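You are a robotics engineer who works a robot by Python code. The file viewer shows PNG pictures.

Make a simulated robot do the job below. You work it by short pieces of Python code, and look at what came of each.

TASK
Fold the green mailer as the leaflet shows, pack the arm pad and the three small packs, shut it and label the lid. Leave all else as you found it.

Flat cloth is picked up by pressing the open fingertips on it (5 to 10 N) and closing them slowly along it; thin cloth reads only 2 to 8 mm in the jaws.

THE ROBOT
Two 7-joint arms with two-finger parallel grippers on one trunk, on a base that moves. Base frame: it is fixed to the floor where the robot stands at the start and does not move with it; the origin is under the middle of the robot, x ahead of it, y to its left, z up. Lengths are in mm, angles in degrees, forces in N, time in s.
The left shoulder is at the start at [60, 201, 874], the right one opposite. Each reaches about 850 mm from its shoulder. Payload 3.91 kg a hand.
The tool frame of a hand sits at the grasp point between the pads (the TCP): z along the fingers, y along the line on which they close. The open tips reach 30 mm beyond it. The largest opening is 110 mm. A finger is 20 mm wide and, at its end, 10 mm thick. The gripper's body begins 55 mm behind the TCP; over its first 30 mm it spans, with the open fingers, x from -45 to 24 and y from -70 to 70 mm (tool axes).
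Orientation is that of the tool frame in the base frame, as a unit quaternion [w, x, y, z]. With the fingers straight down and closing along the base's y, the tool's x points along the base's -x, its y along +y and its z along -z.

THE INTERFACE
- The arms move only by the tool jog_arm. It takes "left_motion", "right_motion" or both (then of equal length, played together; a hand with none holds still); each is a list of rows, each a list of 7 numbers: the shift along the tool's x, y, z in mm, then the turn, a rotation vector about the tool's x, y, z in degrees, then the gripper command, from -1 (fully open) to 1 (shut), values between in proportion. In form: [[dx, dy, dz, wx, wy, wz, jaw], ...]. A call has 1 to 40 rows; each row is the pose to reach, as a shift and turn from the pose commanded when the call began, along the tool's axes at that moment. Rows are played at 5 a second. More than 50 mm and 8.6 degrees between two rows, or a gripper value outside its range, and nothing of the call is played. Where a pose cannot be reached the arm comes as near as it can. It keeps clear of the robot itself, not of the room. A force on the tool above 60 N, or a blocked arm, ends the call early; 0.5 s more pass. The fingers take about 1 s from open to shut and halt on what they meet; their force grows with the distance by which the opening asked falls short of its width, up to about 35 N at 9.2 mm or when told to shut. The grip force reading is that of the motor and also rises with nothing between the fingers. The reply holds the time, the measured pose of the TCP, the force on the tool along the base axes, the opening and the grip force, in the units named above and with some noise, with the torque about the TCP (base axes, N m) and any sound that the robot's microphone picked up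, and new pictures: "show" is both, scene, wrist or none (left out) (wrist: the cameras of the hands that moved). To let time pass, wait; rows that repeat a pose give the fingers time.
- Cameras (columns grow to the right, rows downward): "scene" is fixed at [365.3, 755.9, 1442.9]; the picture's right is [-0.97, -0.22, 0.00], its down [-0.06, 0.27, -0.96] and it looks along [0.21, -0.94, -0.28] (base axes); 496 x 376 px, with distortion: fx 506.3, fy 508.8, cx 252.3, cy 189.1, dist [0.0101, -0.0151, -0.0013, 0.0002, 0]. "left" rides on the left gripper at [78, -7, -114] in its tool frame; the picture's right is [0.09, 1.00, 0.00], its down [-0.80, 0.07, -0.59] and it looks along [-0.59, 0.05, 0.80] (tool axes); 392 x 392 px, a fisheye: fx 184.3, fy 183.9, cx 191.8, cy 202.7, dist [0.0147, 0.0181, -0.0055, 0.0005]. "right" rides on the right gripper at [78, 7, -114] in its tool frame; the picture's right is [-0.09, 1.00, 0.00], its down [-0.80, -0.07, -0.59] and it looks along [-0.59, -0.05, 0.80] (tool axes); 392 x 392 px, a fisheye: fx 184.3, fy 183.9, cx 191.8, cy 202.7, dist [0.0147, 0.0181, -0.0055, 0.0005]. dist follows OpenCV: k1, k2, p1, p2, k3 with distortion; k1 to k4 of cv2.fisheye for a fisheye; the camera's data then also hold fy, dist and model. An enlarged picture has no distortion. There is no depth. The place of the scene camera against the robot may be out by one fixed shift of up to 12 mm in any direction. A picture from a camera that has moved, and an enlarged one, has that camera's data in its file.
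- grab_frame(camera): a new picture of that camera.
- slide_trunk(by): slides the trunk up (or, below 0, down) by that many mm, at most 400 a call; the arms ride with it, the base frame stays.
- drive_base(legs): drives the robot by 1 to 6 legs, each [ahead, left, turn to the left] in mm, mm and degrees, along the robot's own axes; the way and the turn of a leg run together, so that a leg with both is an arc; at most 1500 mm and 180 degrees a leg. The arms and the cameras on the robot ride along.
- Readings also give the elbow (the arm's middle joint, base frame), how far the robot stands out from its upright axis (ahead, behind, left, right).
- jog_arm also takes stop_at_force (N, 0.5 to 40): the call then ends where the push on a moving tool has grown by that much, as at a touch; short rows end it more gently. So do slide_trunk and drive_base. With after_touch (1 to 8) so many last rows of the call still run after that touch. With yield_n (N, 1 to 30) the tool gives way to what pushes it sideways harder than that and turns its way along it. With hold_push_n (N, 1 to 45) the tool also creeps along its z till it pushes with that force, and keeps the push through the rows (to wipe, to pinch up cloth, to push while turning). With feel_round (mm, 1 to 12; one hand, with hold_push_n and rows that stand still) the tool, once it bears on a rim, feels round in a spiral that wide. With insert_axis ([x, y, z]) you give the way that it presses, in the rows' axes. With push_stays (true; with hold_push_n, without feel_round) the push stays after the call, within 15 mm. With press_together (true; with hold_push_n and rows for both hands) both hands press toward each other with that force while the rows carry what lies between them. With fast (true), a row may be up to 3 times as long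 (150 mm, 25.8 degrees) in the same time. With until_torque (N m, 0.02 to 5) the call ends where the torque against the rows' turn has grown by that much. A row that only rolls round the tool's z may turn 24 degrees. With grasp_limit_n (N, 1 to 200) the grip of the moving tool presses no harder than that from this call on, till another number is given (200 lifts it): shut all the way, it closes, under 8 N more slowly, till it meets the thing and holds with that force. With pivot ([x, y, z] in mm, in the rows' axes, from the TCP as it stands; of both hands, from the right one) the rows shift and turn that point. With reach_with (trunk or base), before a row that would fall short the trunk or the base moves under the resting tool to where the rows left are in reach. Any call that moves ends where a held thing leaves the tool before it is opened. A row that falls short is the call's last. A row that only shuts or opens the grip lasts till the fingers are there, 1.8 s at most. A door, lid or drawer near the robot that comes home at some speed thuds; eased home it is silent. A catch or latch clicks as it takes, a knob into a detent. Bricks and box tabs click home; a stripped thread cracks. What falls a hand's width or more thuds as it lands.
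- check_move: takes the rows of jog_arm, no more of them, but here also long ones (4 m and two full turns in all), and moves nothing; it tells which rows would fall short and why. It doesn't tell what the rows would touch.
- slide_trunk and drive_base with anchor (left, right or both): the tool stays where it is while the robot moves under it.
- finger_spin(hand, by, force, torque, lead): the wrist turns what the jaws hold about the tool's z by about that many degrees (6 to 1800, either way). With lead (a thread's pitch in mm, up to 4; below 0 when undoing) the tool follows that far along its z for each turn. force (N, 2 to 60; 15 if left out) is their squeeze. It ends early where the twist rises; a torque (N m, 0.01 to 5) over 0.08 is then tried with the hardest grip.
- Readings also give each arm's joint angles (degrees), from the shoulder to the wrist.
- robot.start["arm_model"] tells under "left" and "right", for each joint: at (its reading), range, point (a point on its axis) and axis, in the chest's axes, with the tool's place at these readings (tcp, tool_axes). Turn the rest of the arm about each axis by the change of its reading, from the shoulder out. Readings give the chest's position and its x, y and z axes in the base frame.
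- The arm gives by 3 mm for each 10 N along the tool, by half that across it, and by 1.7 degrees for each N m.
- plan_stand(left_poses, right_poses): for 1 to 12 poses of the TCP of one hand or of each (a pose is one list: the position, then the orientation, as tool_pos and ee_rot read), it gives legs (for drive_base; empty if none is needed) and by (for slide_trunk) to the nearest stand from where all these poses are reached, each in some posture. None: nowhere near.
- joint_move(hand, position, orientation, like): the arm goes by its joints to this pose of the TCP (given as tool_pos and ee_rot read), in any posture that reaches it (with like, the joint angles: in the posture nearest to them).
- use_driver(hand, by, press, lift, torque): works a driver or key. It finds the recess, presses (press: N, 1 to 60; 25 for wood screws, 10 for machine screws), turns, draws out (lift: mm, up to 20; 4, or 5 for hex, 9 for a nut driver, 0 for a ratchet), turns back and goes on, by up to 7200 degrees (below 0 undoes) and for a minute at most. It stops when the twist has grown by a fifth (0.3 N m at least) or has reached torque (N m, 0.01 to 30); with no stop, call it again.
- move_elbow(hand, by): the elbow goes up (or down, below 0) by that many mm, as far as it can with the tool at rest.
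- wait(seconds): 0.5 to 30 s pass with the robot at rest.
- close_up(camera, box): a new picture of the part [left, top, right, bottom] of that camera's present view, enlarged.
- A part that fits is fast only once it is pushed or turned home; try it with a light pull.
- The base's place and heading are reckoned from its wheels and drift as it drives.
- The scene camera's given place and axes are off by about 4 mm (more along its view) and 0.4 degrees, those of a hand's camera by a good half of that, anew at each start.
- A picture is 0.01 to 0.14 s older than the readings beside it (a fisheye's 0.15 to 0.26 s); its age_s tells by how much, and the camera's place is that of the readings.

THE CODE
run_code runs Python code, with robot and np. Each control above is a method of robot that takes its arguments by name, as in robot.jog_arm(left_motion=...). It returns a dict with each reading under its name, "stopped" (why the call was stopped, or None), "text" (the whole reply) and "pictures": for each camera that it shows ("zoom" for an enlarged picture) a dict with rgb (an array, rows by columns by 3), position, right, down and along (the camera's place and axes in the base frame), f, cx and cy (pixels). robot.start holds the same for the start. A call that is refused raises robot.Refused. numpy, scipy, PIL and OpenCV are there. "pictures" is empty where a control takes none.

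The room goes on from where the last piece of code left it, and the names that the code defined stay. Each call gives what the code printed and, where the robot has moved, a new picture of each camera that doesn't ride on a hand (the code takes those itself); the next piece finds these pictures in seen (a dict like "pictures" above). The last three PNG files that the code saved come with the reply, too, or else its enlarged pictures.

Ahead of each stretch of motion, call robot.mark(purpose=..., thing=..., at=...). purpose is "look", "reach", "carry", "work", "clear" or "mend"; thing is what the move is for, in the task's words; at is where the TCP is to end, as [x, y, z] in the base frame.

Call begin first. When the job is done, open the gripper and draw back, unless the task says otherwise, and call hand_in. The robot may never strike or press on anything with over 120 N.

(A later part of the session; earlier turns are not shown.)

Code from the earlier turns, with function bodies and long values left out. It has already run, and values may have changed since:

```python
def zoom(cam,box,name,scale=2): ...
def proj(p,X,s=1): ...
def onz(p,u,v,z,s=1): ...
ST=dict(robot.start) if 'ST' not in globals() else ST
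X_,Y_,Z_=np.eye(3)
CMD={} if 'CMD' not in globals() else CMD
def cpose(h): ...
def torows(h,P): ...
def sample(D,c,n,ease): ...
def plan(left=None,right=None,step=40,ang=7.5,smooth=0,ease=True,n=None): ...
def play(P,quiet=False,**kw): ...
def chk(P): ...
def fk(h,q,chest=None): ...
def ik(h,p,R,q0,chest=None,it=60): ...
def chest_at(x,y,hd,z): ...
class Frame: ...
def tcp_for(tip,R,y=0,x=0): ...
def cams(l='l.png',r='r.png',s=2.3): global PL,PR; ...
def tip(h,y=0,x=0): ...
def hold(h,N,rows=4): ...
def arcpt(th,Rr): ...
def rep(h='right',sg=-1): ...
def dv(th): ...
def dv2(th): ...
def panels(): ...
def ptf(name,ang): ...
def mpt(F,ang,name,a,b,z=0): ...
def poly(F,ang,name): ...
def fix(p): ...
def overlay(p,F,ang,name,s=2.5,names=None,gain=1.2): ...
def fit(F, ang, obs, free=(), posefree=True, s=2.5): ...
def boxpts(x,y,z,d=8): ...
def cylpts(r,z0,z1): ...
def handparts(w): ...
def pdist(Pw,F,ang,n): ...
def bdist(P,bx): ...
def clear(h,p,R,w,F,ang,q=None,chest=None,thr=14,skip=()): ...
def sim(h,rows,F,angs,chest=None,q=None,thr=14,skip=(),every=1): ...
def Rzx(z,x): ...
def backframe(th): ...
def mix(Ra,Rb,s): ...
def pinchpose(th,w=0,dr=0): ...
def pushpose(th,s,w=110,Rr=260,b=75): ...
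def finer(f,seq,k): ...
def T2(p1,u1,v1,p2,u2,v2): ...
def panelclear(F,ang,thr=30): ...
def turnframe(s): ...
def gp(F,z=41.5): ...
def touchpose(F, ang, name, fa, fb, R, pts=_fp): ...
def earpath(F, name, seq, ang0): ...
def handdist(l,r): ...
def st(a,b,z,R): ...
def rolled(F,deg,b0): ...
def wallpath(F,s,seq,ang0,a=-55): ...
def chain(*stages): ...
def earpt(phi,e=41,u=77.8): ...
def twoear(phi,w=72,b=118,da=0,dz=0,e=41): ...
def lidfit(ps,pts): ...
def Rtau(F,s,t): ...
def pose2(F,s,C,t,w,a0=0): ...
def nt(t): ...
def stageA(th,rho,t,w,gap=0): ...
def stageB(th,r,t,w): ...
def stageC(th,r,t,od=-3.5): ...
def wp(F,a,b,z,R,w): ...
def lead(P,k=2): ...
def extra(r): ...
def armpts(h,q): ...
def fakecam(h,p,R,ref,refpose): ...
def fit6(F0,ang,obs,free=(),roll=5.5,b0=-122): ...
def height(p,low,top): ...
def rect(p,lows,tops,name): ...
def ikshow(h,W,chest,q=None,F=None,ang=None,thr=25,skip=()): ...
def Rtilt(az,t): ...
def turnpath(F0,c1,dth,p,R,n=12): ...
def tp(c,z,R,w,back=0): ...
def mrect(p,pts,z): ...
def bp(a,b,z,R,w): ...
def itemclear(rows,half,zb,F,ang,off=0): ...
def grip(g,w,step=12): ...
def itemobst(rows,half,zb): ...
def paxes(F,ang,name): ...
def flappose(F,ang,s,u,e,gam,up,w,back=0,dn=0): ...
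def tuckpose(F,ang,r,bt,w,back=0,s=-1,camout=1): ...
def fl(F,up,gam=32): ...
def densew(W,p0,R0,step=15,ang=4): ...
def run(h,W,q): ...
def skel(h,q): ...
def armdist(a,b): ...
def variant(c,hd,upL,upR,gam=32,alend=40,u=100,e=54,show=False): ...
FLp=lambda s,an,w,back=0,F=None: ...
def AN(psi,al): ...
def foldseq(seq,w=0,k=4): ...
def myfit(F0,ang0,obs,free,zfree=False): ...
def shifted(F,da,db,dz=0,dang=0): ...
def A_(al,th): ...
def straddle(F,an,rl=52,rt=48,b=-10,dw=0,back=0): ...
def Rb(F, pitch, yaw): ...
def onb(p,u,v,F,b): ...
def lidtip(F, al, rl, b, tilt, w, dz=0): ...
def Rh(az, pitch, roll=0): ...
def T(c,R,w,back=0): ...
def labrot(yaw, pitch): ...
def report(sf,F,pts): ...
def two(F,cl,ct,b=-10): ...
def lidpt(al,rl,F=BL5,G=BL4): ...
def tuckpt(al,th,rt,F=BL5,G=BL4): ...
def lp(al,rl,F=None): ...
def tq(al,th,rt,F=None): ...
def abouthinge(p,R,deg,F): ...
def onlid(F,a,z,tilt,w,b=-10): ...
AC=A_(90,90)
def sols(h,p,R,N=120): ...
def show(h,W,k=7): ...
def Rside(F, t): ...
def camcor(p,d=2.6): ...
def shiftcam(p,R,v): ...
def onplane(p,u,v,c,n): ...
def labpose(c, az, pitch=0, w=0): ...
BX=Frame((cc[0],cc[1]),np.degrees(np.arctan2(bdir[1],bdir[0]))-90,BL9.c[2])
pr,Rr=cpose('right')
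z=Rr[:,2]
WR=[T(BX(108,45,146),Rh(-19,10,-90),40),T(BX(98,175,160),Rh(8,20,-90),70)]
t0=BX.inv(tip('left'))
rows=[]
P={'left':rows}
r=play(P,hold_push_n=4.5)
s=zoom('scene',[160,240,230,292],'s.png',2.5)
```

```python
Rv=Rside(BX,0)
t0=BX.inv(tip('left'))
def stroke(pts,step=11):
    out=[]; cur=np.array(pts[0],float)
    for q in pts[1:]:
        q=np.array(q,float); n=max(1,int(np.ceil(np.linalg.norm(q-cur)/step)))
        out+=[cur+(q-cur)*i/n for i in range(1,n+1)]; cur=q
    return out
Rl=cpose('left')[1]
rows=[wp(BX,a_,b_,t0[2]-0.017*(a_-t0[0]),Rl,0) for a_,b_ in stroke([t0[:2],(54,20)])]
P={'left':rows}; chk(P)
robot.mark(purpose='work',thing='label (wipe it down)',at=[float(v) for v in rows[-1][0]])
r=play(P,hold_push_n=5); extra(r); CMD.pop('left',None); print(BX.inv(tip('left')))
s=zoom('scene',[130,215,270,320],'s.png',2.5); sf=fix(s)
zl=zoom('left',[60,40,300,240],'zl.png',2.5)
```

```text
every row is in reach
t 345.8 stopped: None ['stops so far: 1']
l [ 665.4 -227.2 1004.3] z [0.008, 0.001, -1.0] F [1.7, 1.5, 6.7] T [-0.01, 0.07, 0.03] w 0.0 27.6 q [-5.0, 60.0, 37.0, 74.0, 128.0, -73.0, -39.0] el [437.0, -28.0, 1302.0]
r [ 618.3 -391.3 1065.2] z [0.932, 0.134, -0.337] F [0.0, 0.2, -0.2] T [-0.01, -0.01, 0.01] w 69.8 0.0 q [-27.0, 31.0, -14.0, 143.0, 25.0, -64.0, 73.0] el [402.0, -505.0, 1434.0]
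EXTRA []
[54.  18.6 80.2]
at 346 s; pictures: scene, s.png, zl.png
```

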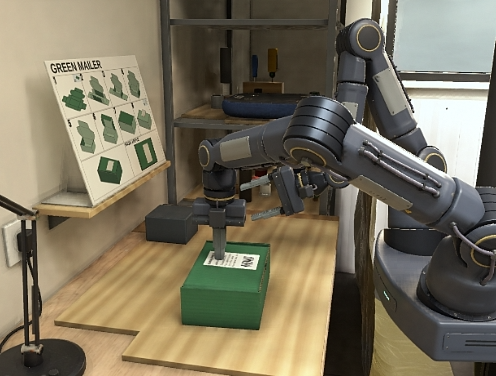

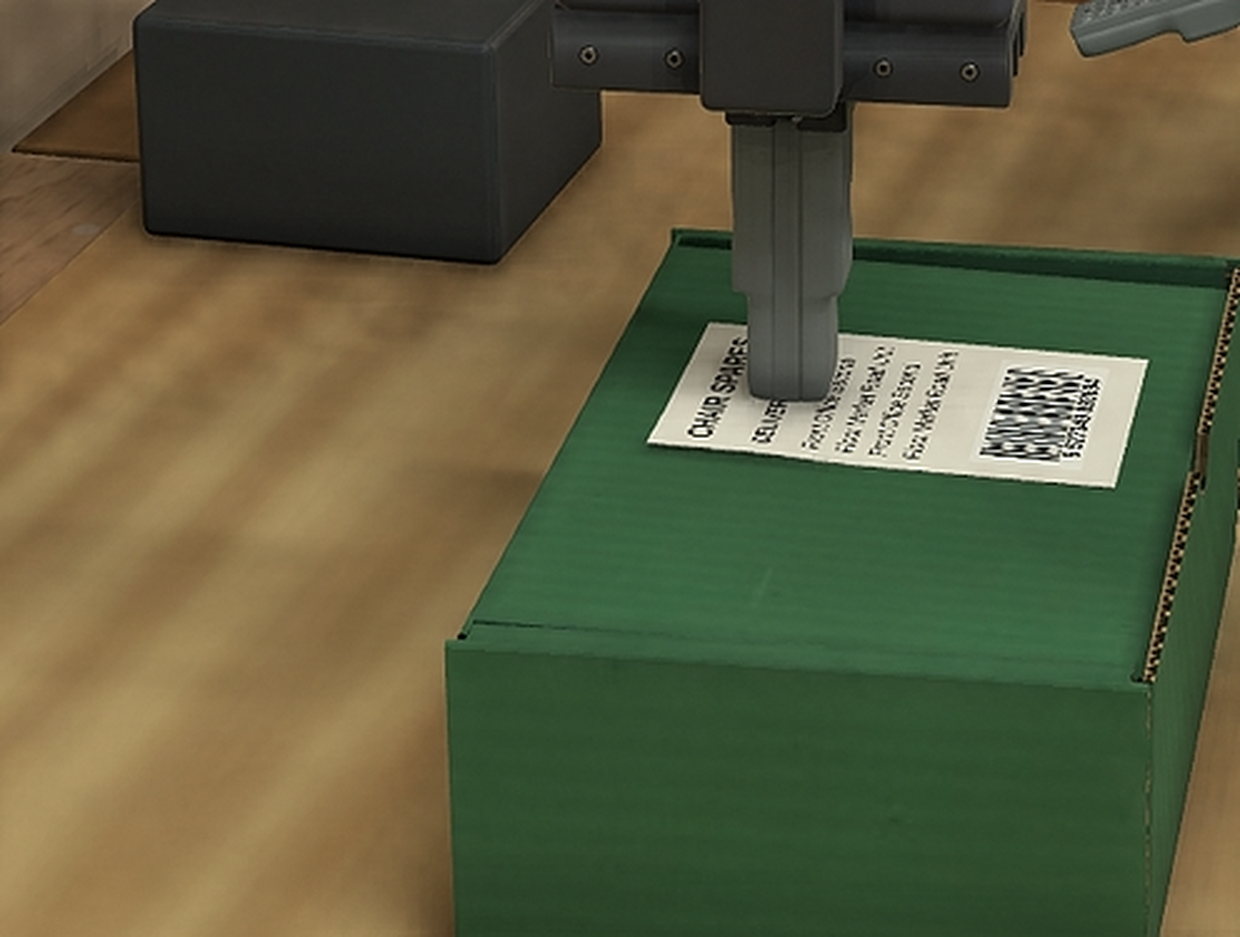

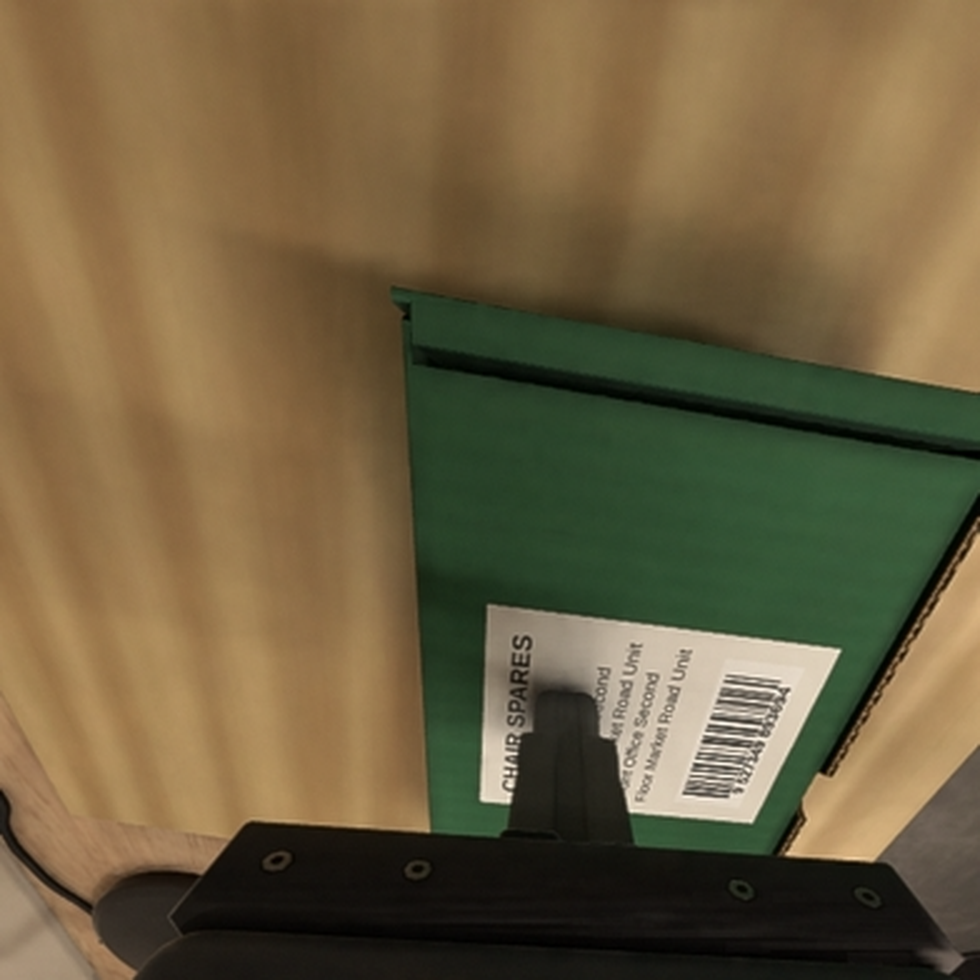

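```python
zz=lambda a_: BX.c[2]+81.8-0.022*(a_+77)
Q=np.array([onz(zl,*uv,zz(a_),2.5) for uv,a_ in [((479,800),-57),((487,604),-57),((841,648),58),((752,822),58)]])
print(np.array([BX.inv(q) for q in Q]))
bR=onz(zl,391,287,BX.c[2]+81.8,2.5); bE=onz(zl,431,833,BX.c[2]+81.8,2.5); n1=onz(zl,831,774,BX.c[2]+81.3,2.5); n2=onz(zl,804,812,BX.c[2]+81.3,2.5)
print([BX.inv(q) for q in (bR,bE,n1,n2)])
ad=(Q[2]+Q[3]-Q[0]-Q[1]); LF=Frame(tuple(Q.mean(0)[:2]),np.degrees(np.arctan2(ad[1],ad[0])),BX.c[2]); print(LF.c,LF.ang,LF.inv(tip('left')))
print([LF.inv(q) for q in (bR,bE,n1,n2)])
print('fingers',np.array(proj(zl,tip('left',x=10))).ravel()*2.5)
s2=zoom('scene',[195,243,265,295],'s2.png',2.5)
s3=zoom('scene',[215,265,275,310],'s3.png',2.5)
```

```text
[[ 24.  -20.7  81.4]
 [ 27.8  56.5  81.4]
 [142.2  52.3  78.8]
 [138.8 -23.7  78.8]]
[array([  7.6, 121.5,  81.8]), array([  3.3, -40.5,  81.8]), array([159. ,   5.1,  81.3]), array([156.5, -14.3,  81.3])]
[ 636.4 -229.3  894.1] -172.66863216397797 [-29.3   1.6  80.2]
[array([-78.9, 103. ,  81.8]), array([-78.1, -59. ,  81.8]), array([76.2, -8.6, 81.3]), array([ 74.2, -28.1,  81.3])]
fingers [563.3 692.5]
at 346 s; pictures: s2.png, s3.png
```

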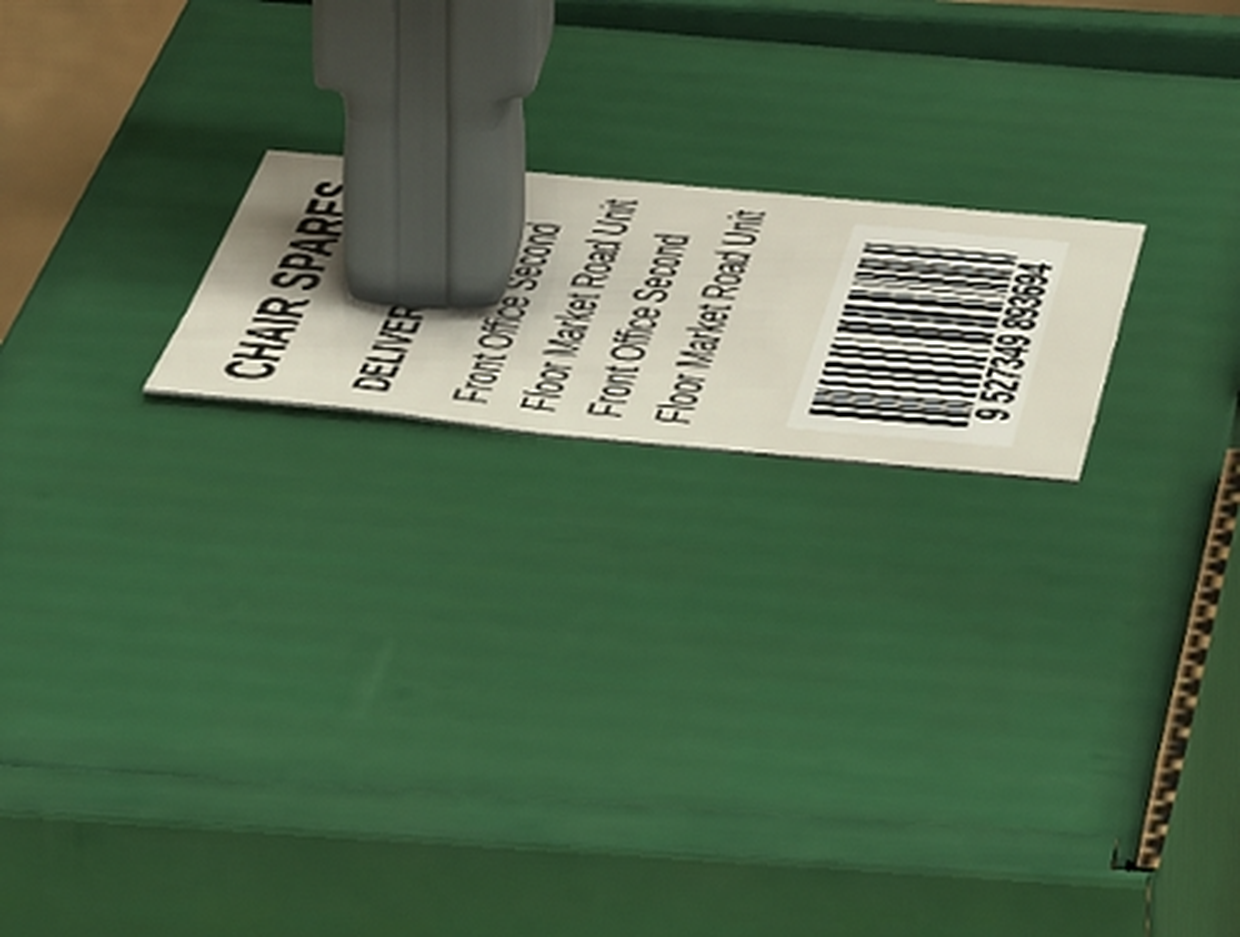

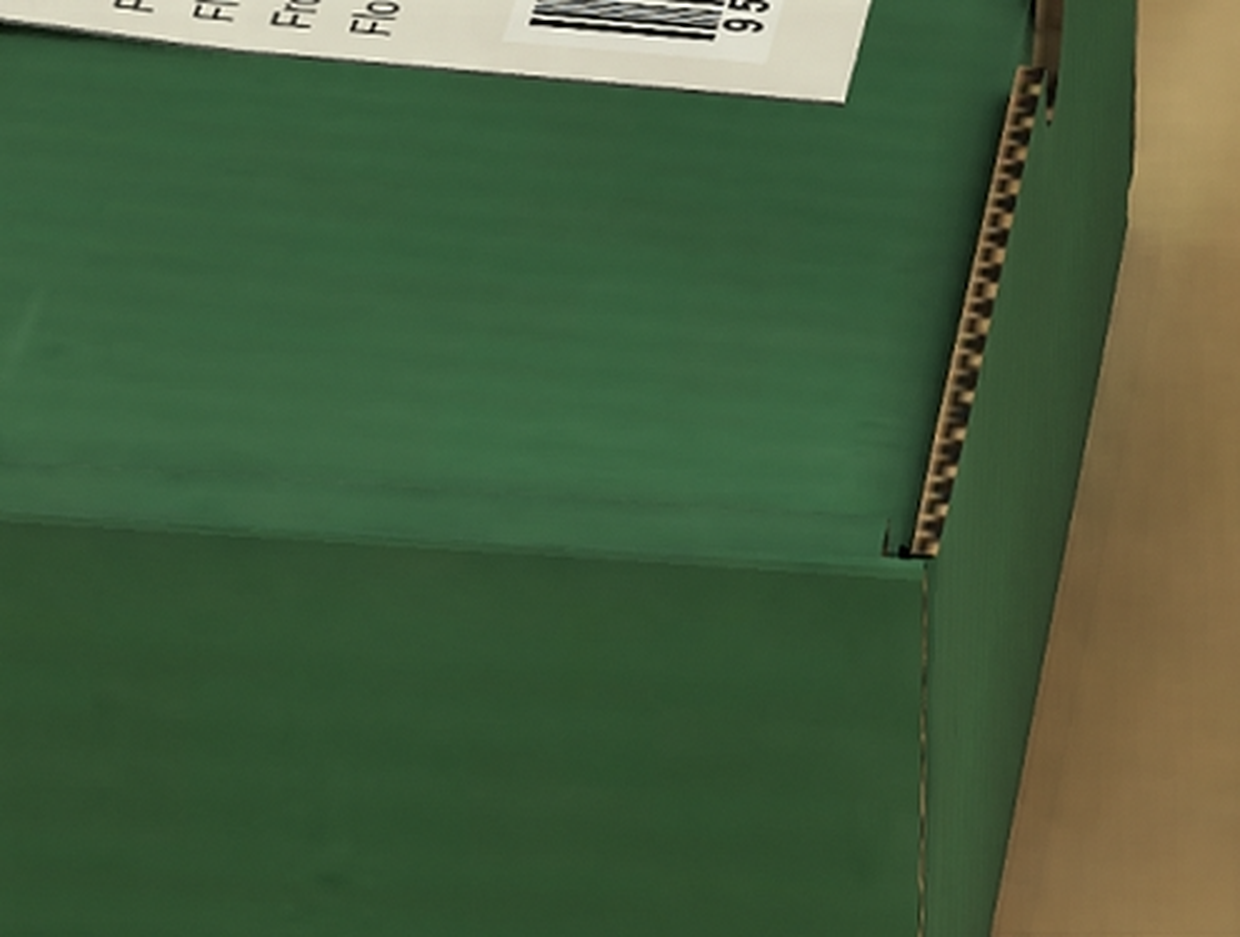

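```python
Rl=cpose('left')[1]
DAB={'cur':LF.inv(tip('left'))}
pr=cpose('right')
def dab(a_,b_,dz=0.0):
    c=DAB['cur']; z=c[2]-0.026*(a_-c[0])+dz; n=np.array([a_,b_,z])
    mid=lambda f,h: wp(LF,c[0]+(a_-c[0])*f,c[1]+(b_-c[1])*f,c[2]+(z-c[2])*f+h,Rl,0)
    rows=[mid(0.04,8),mid(0.7,10),mid(1,6),mid(1,0),mid(1,0)]
    assert min(float(handdist(x,(pr[0],pr[1],70))) for x in rows)>12
    robot.mark(purpose='work',thing='label (press it down)',at=[float(v) for v in rows[-1][0]])
    r=play({'left':rows},quiet=True); DAB['cur']=n
    print((a_,b_),'tip',LF.inv(tip('left')),'F',ST['left_force'],r.get('left_mean force'),r['stopped'])
    return r
print([round(float(handdist(wp(LF,a_,b_,85,Rl,0),(pr[0],pr[1],70)))) for a_,b_ in [(40,21),(0,21),(-40,21)]])
r=dab(-40,-21,-0.3)
s2=zoom('scene',[195,243,265,295],'s2.png',2.5)
```

```text
[13, 22, 31]
(-40, -21) tip [-37.1 -21.4  81.2] F [-1.8, 0.4, 5.4] None None
at 347 s; pictures: scene, s2.png
```

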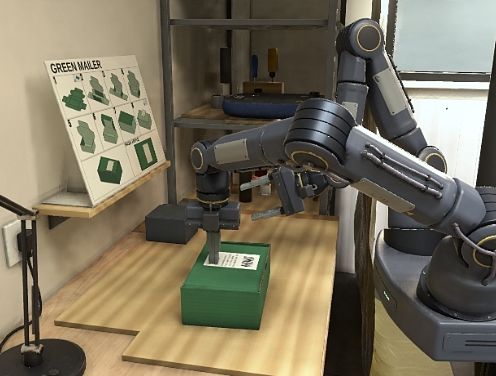

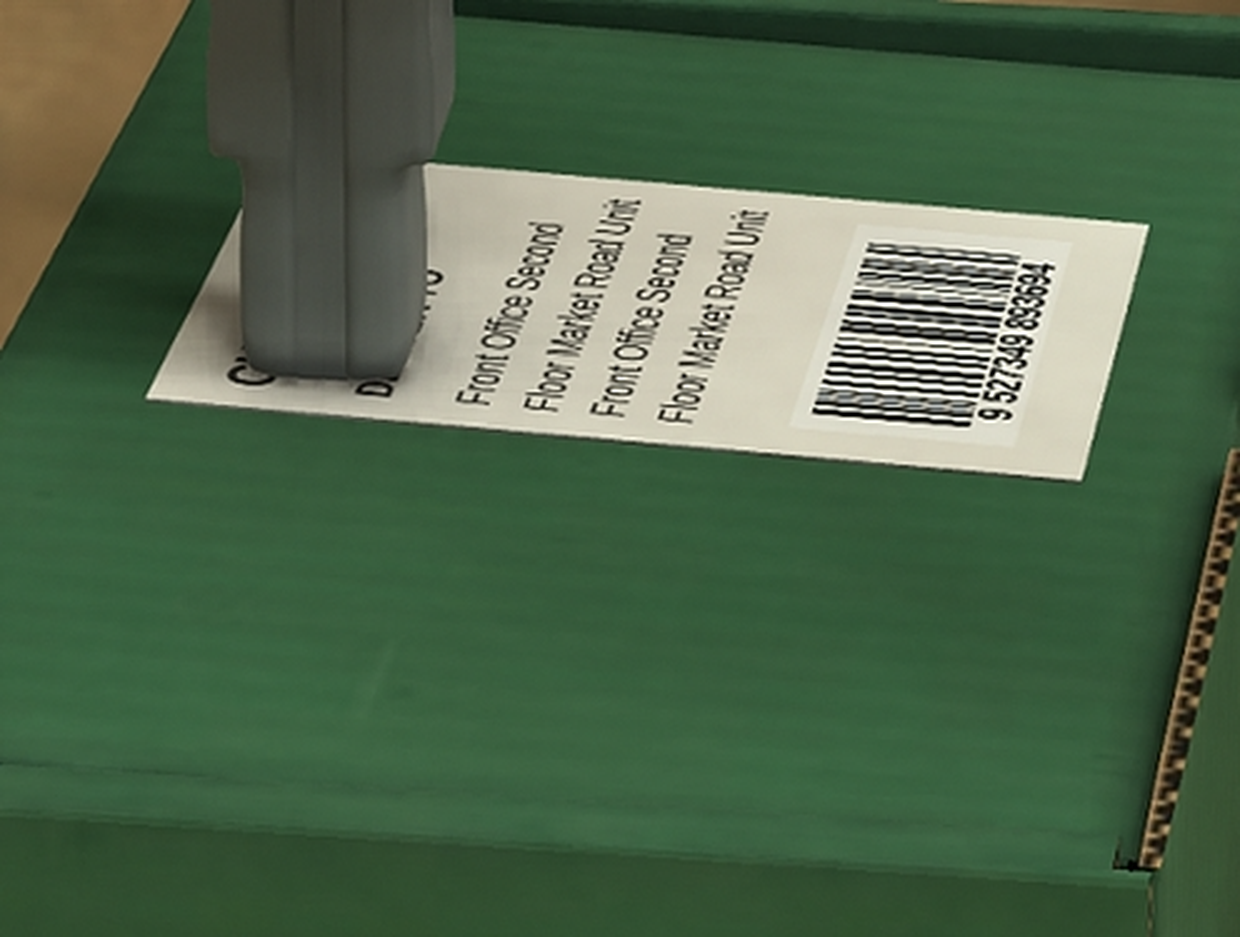

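```python
for a_,b_ in [(-1,-21),(37,-21),(37,0),(-1,0)]:
    F=ST['left_force'][2]; dz=float(np.clip((F-7.5)*0.3,-1.5,1.5))
    r=dab(a_,b_,dz)
    if r['stopped']: break
s2=zoom('scene',[195,243,265,295],'s2.png',2.5)
```

```text
(-1, -21) tip [  0.2 -19.7  80. ] F [-2.1, 0.8, 9.3] None None
(37, -21) tip [ 38.7 -20.2  79.6] F [-1.2, -0.2, 4.4] None None
(37, 0) tip [37.2  0.6 78.4] F [0.9, 0.5, 3.7] None None
(-1, 0) tip [-1.7  0.9 80.2] F [0.4, 0.6, 9.0] None None
at 352 s; pictures: scene, s2.png
```

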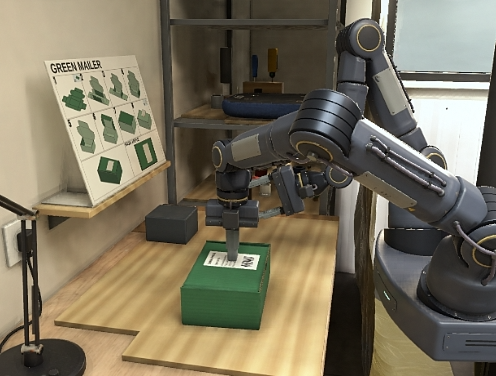

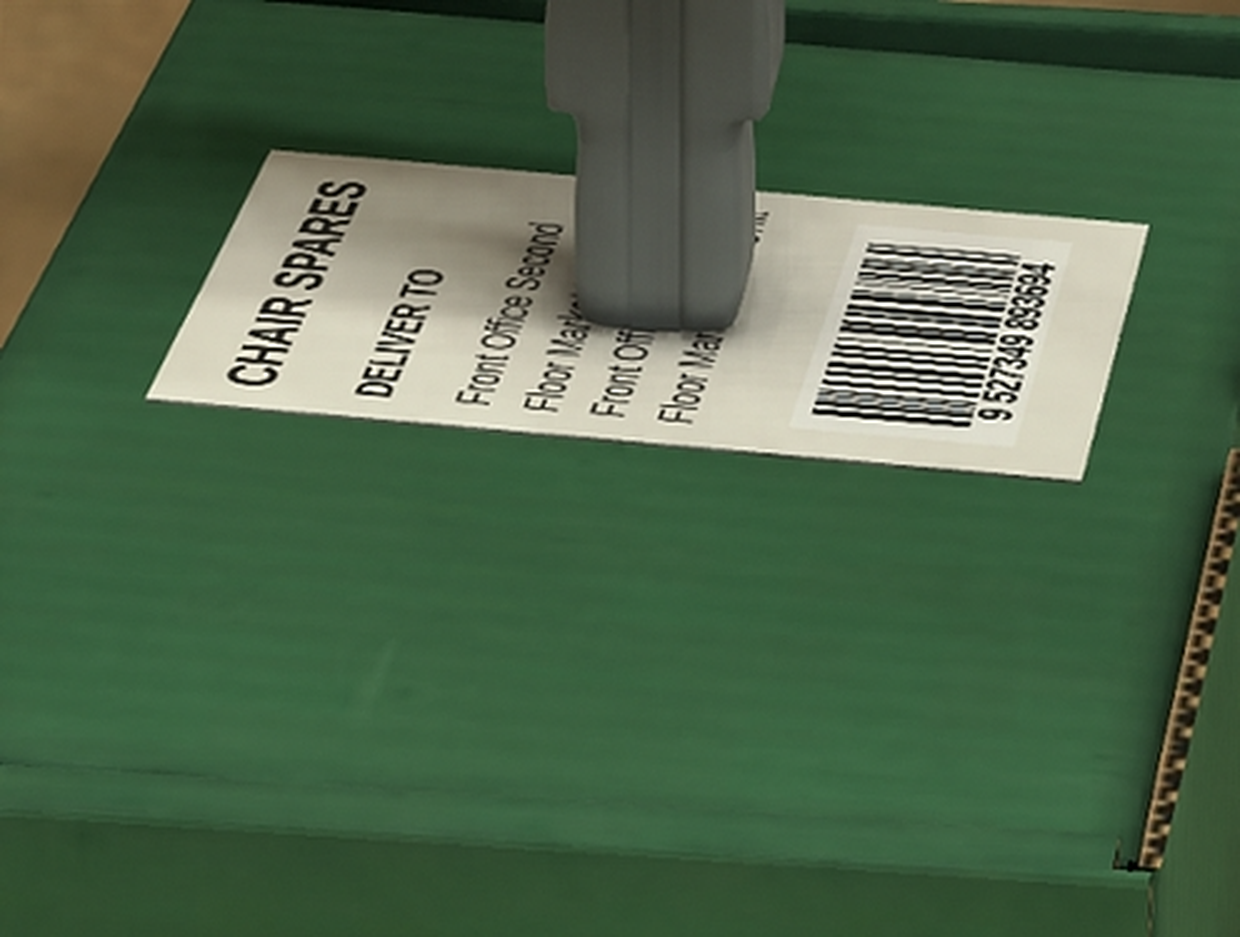

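```python
for a_,b_,ex in [(-38,21,-0.3),(-1,21,0.3),(36,20,-1.3),(37,-13,0)]:
    F=ST['left_force'][2]; dz=float(np.clip((F-8)*0.25,-1.5,1.5))+ex
    r=dab(a_,b_,dz)
    if r['stopped']: break
s2=zoom('scene',[195,243,265,295],'s2.png',2.5)
```

```text
(-38, 21) tip [-36.3  23.1  80.5] F [-1.9, -1.2, 9.4] None None
(-1, 21) tip [ 0.2 21.6 79.9] F [1.5, 0.9, 6.7] None None
(36, 20) tip [38.  20.2 78.9] F [-1.4, 2.5, 12.2] None None
(37, -13) tip [ 38.3 -13.6  78.5] F [-0.7, 1.4, 8.0] None None
at 356 s; pictures: scene, s2.png
```

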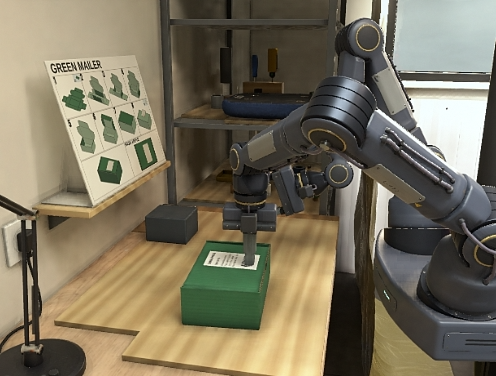

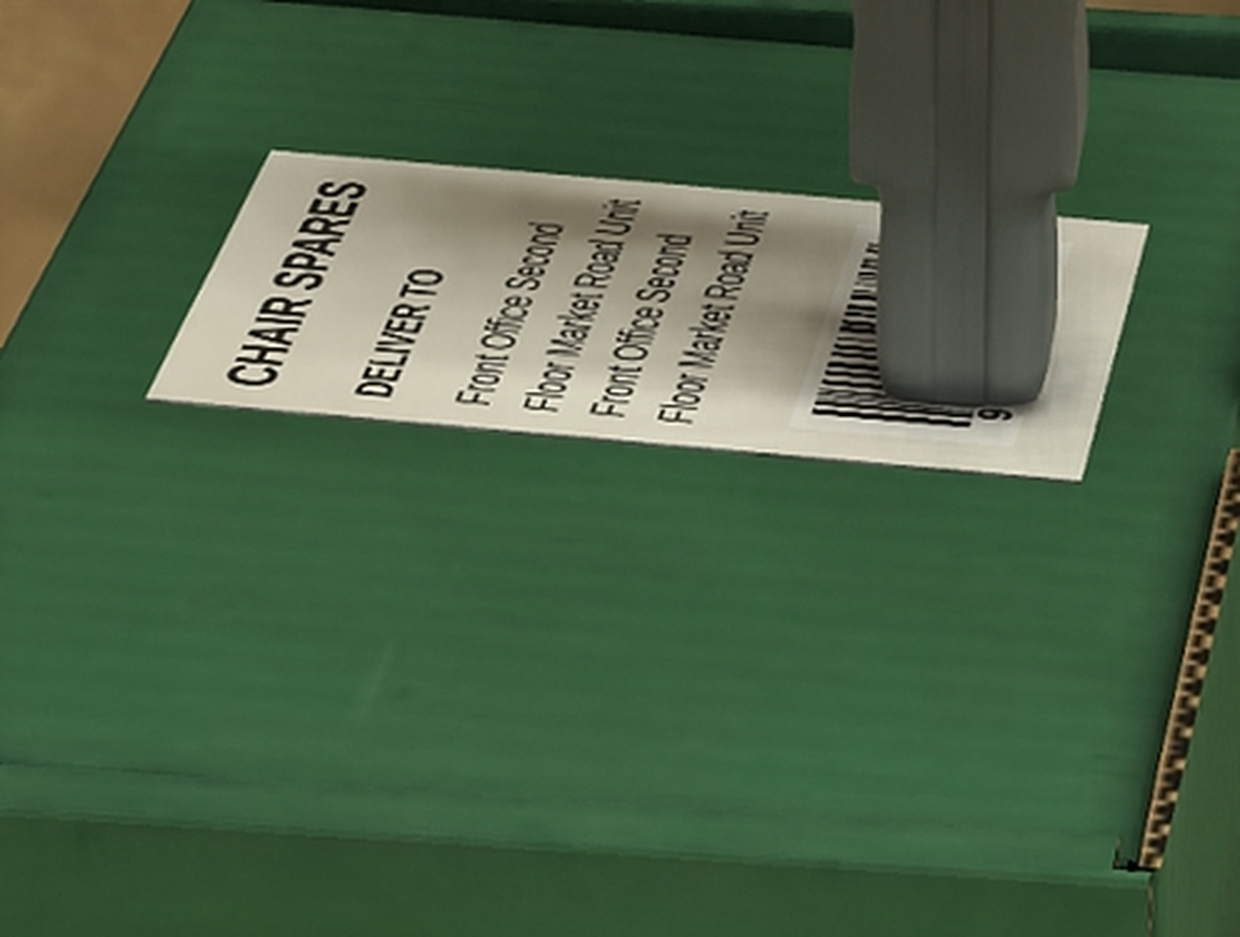

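```python
pl,Rl=cpose('left'); pr,Rr=cpose('right')
WL=[(pl+25*Z_,Rl,0),wp(LF,10,-160,215,Rside(LF,24),110)]
WR=[T(BX(88,232,200),Rh(8,24,-90),110)]
P=plan(left=WL,right=WR,smooth=1); print(len(P['left'])); chk(P)
BZ=shifted(LF,-1.3,-18.8)
q=sim('left',P['left'],BZ,[AC]*40,thr=30,every=2); q=sim('right',P['right'],BZ,[AC]*40,thr=40,every=3)
robot.mark(purpose='clear',thing='mailer (hands draw back)',at=[float(v) for v in WL[-1][0]])
r=play(P); extra(r)
zl=zoom('left',[120,40,280,200],'zl.png',2.5)
cams(None,'r.png',2.5)
s=zoom('scene',[160,220,300,335],'s.png',2.5); sf=fix(s)
```

```text
7
every row is in reach
0 [ 598. -221. 1021.] q [ -2  51  39  91 129 -69 -32]  el [ 403.   -3. 1338.] ['f+/lid:14', 'f+/tuck:29', 'f-/lid:14']
2 [ 600. -160. 1067.] q [ 12  43  46  91 137 -69 -47]  el [ 354.   53. 1349.] []
4 [ 603.  -96. 1111.] q [ 26  39  53  86 147 -73 -62]  el [ 311.   92. 1349.] []
6 [ 604.  -60. 1137.] q [ 32  39  56  81 152 -77 -70]  el [ 294.  108. 1343.] []
0 [ 621. -398. 1068.] q [-26  30 -15 143  24 -62  73]  el [ 398. -513. 1437.] []
3 [ 631. -426. 1090.] q [-24  20 -18 142  21 -51  68]  el [ 360. -557. 1451.] []
6 [ 639. -447. 1106.] q [-23  13 -20 141  19 -42  64]  el [ 332. -583. 1455.] ['upper/sheet:32']
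t 358.4 stopped: None ['stops so far: 1']
l [ 604.3  -59.3 1135.4] z [0.045, -0.405, -0.913] F [0.1, 0.1, -1.0] T [-0.03, -0.03, 0.01] w 109.8 0.1 q [34.0, 42.0, 62.0, 81.0, 148.0, -79.0, -67.0] el [294.0, 115.0, 1332.0]
r [ 638.4 -447.8 1106.6] z [0.907, 0.132, -0.399] F [-0.1, -0.5, 0.5] T [-0.02, 0.0, 0.04] w 110.0 0.1 q [-22.0, 12.0, -20.0, 141.0, 18.0, -42.0, 64.0] el [328.0, -584.0, 1456.0]
EXTRA []
at 358 s; pictures: scene, zl.png, r.png, s.png
```

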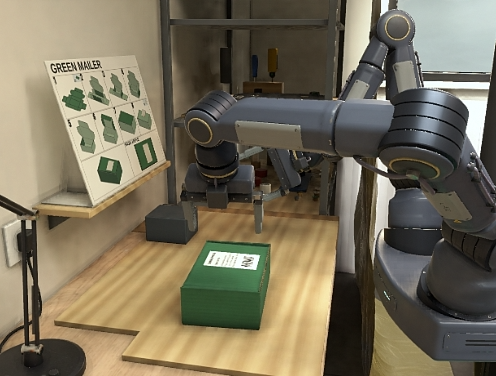

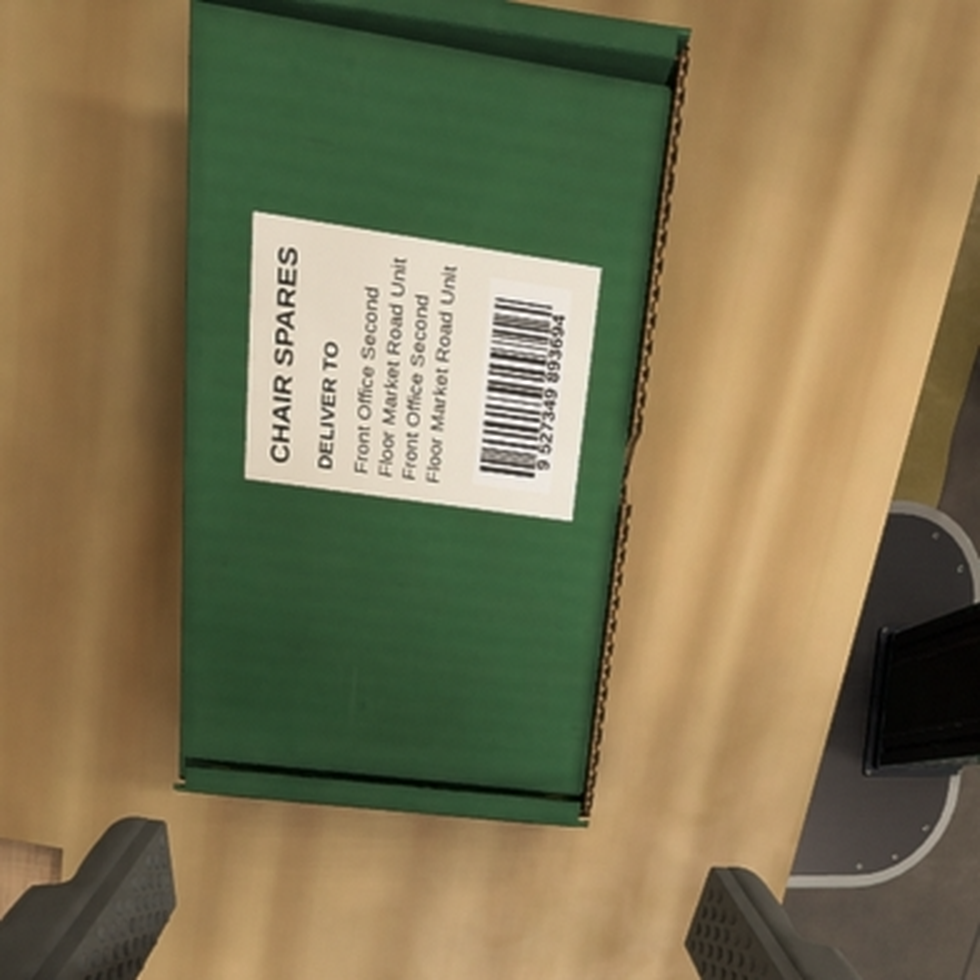

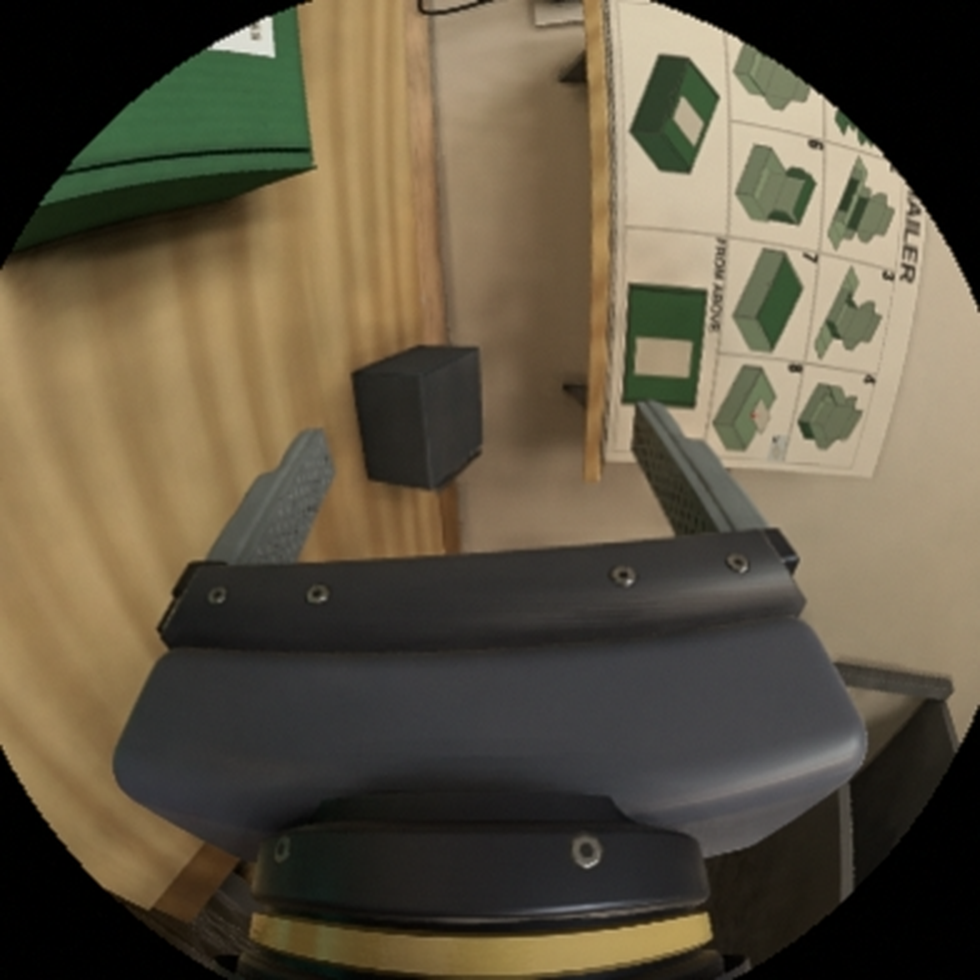

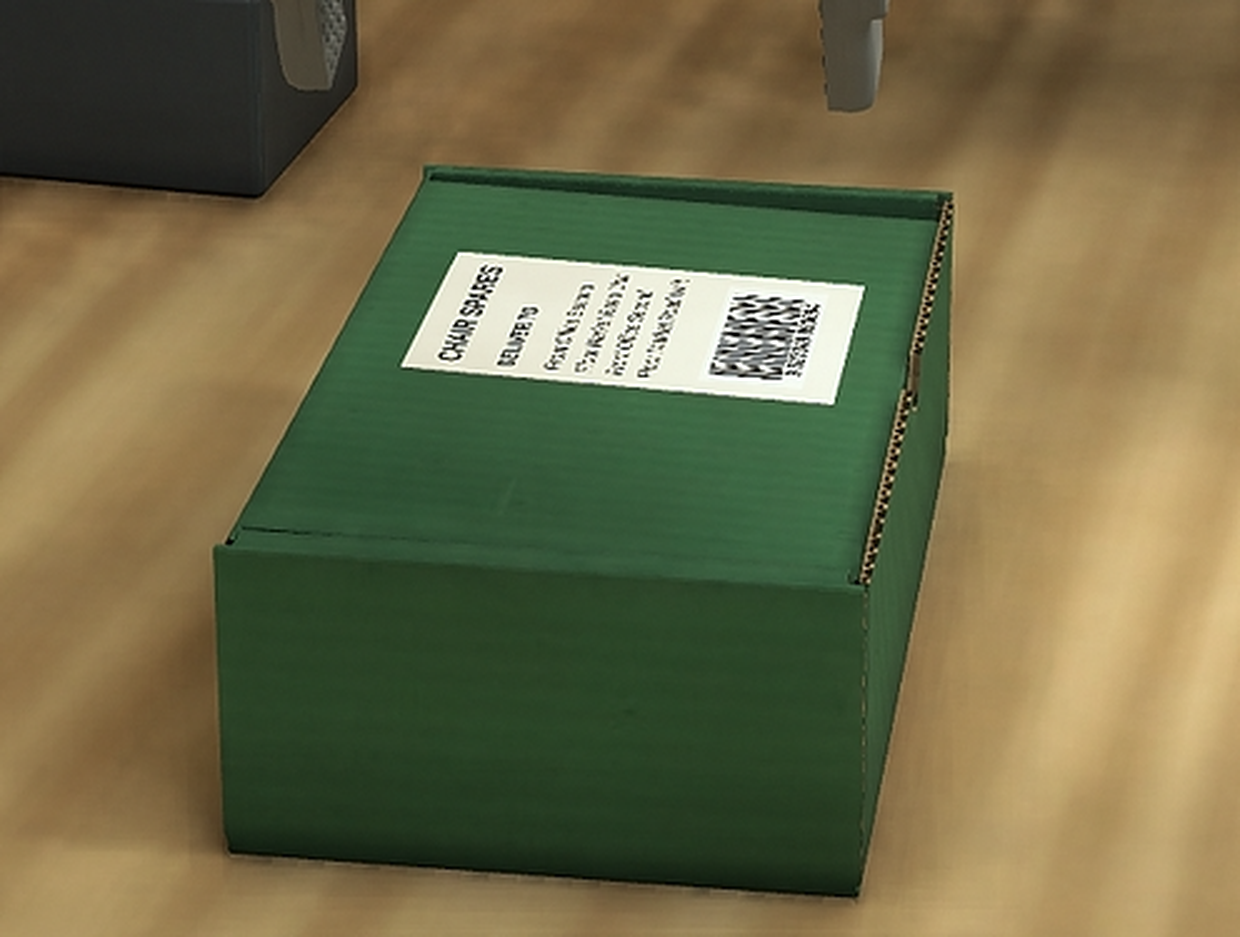

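```python
src=np.float32([[215,546],[426,166],[952,193],[864,588]]); dst=np.float32([[-78,-122],[-78,122],[78,122],[78,-122]])
zb_=BZ.c[2]
C=np.array([onz(zl,*uv,zb_+81.8,2.5) for uv in [(175,789),(587,826),(691,29)]])
ad=C[1]-C[0]; ad/=np.linalg.norm(ad); cc=(C[0]+C[2])/2
BE=Frame(tuple(cc[:2]),np.degrees(np.arctan2(ad[1],ad[0])),zb_); print('box',np.linalg.norm(C[1]-C[0]),np.linalg.norm(C[2]-C[1]))
Q=np.array([BE.inv(onz(zl,*uv,zb_+z,2.5)) for uv,z in [((245,478),81.4),((254,212),81.4),((602,268),78.5),((572,521),78.5)]]); print(Q,Q.mean(0))
report(sf,BE,[('wall top R front',(938,203),113),('lid R front',(936,220),110),('wall top R back',(432,176),113),('lid R back',(431,182),110)])
from PIL import Image
a0=robot.start['pictures']['scene']['rgb']; a1=robot.grab_frame(camera='scene')['pictures']['scene']['rgb']
Image.fromarray(np.vstack([a0,a1]).astype('uint8')).resize((992,1504),Image.LANCZOS).save('cmp.png')
```

```text
box 155.36769114577805 244.9291333944823
[[-55.8 -17.   81.4]
 [-55.5  59.4  81.4]
 [ 59.2  58.8  78.5]
 [ 58.8 -17.6  78.5]] [ 1.7 20.9 79.9]
wall top R front [ 70.7 113.   79.9]
lid R front [ 70.4 110.   75.9]
wall top R back [-77.4 113.   81.6]
lid R back [-77.1 110.   81. ]
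at 358 s; pictures: cmp.png
```

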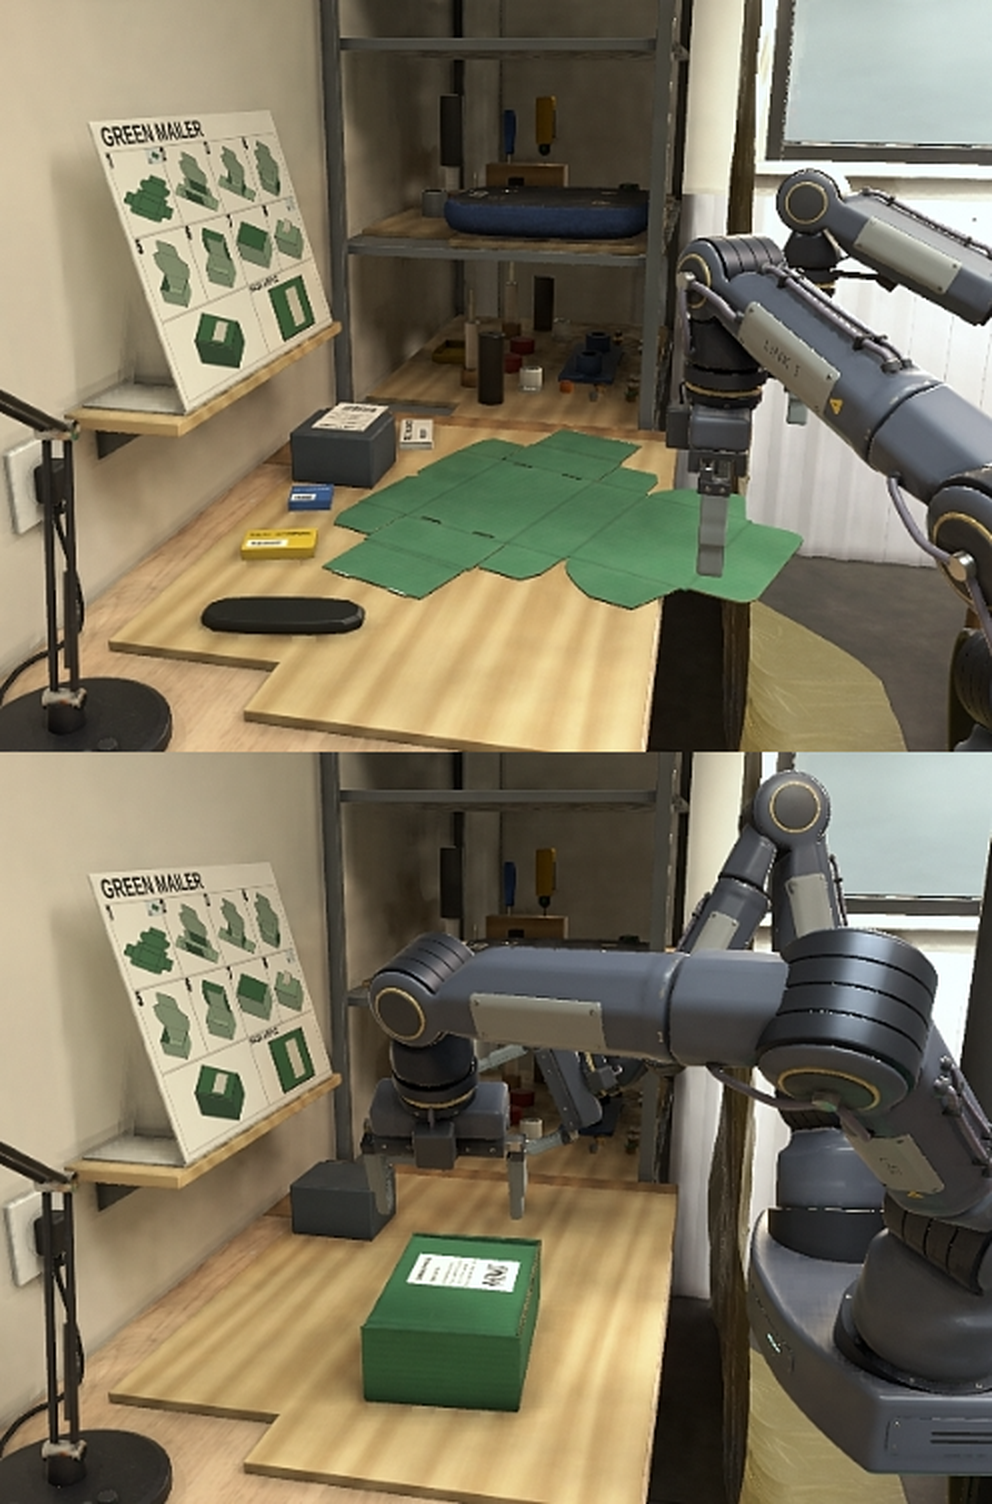

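Request:
hand_in()

```text
Handed in.
```

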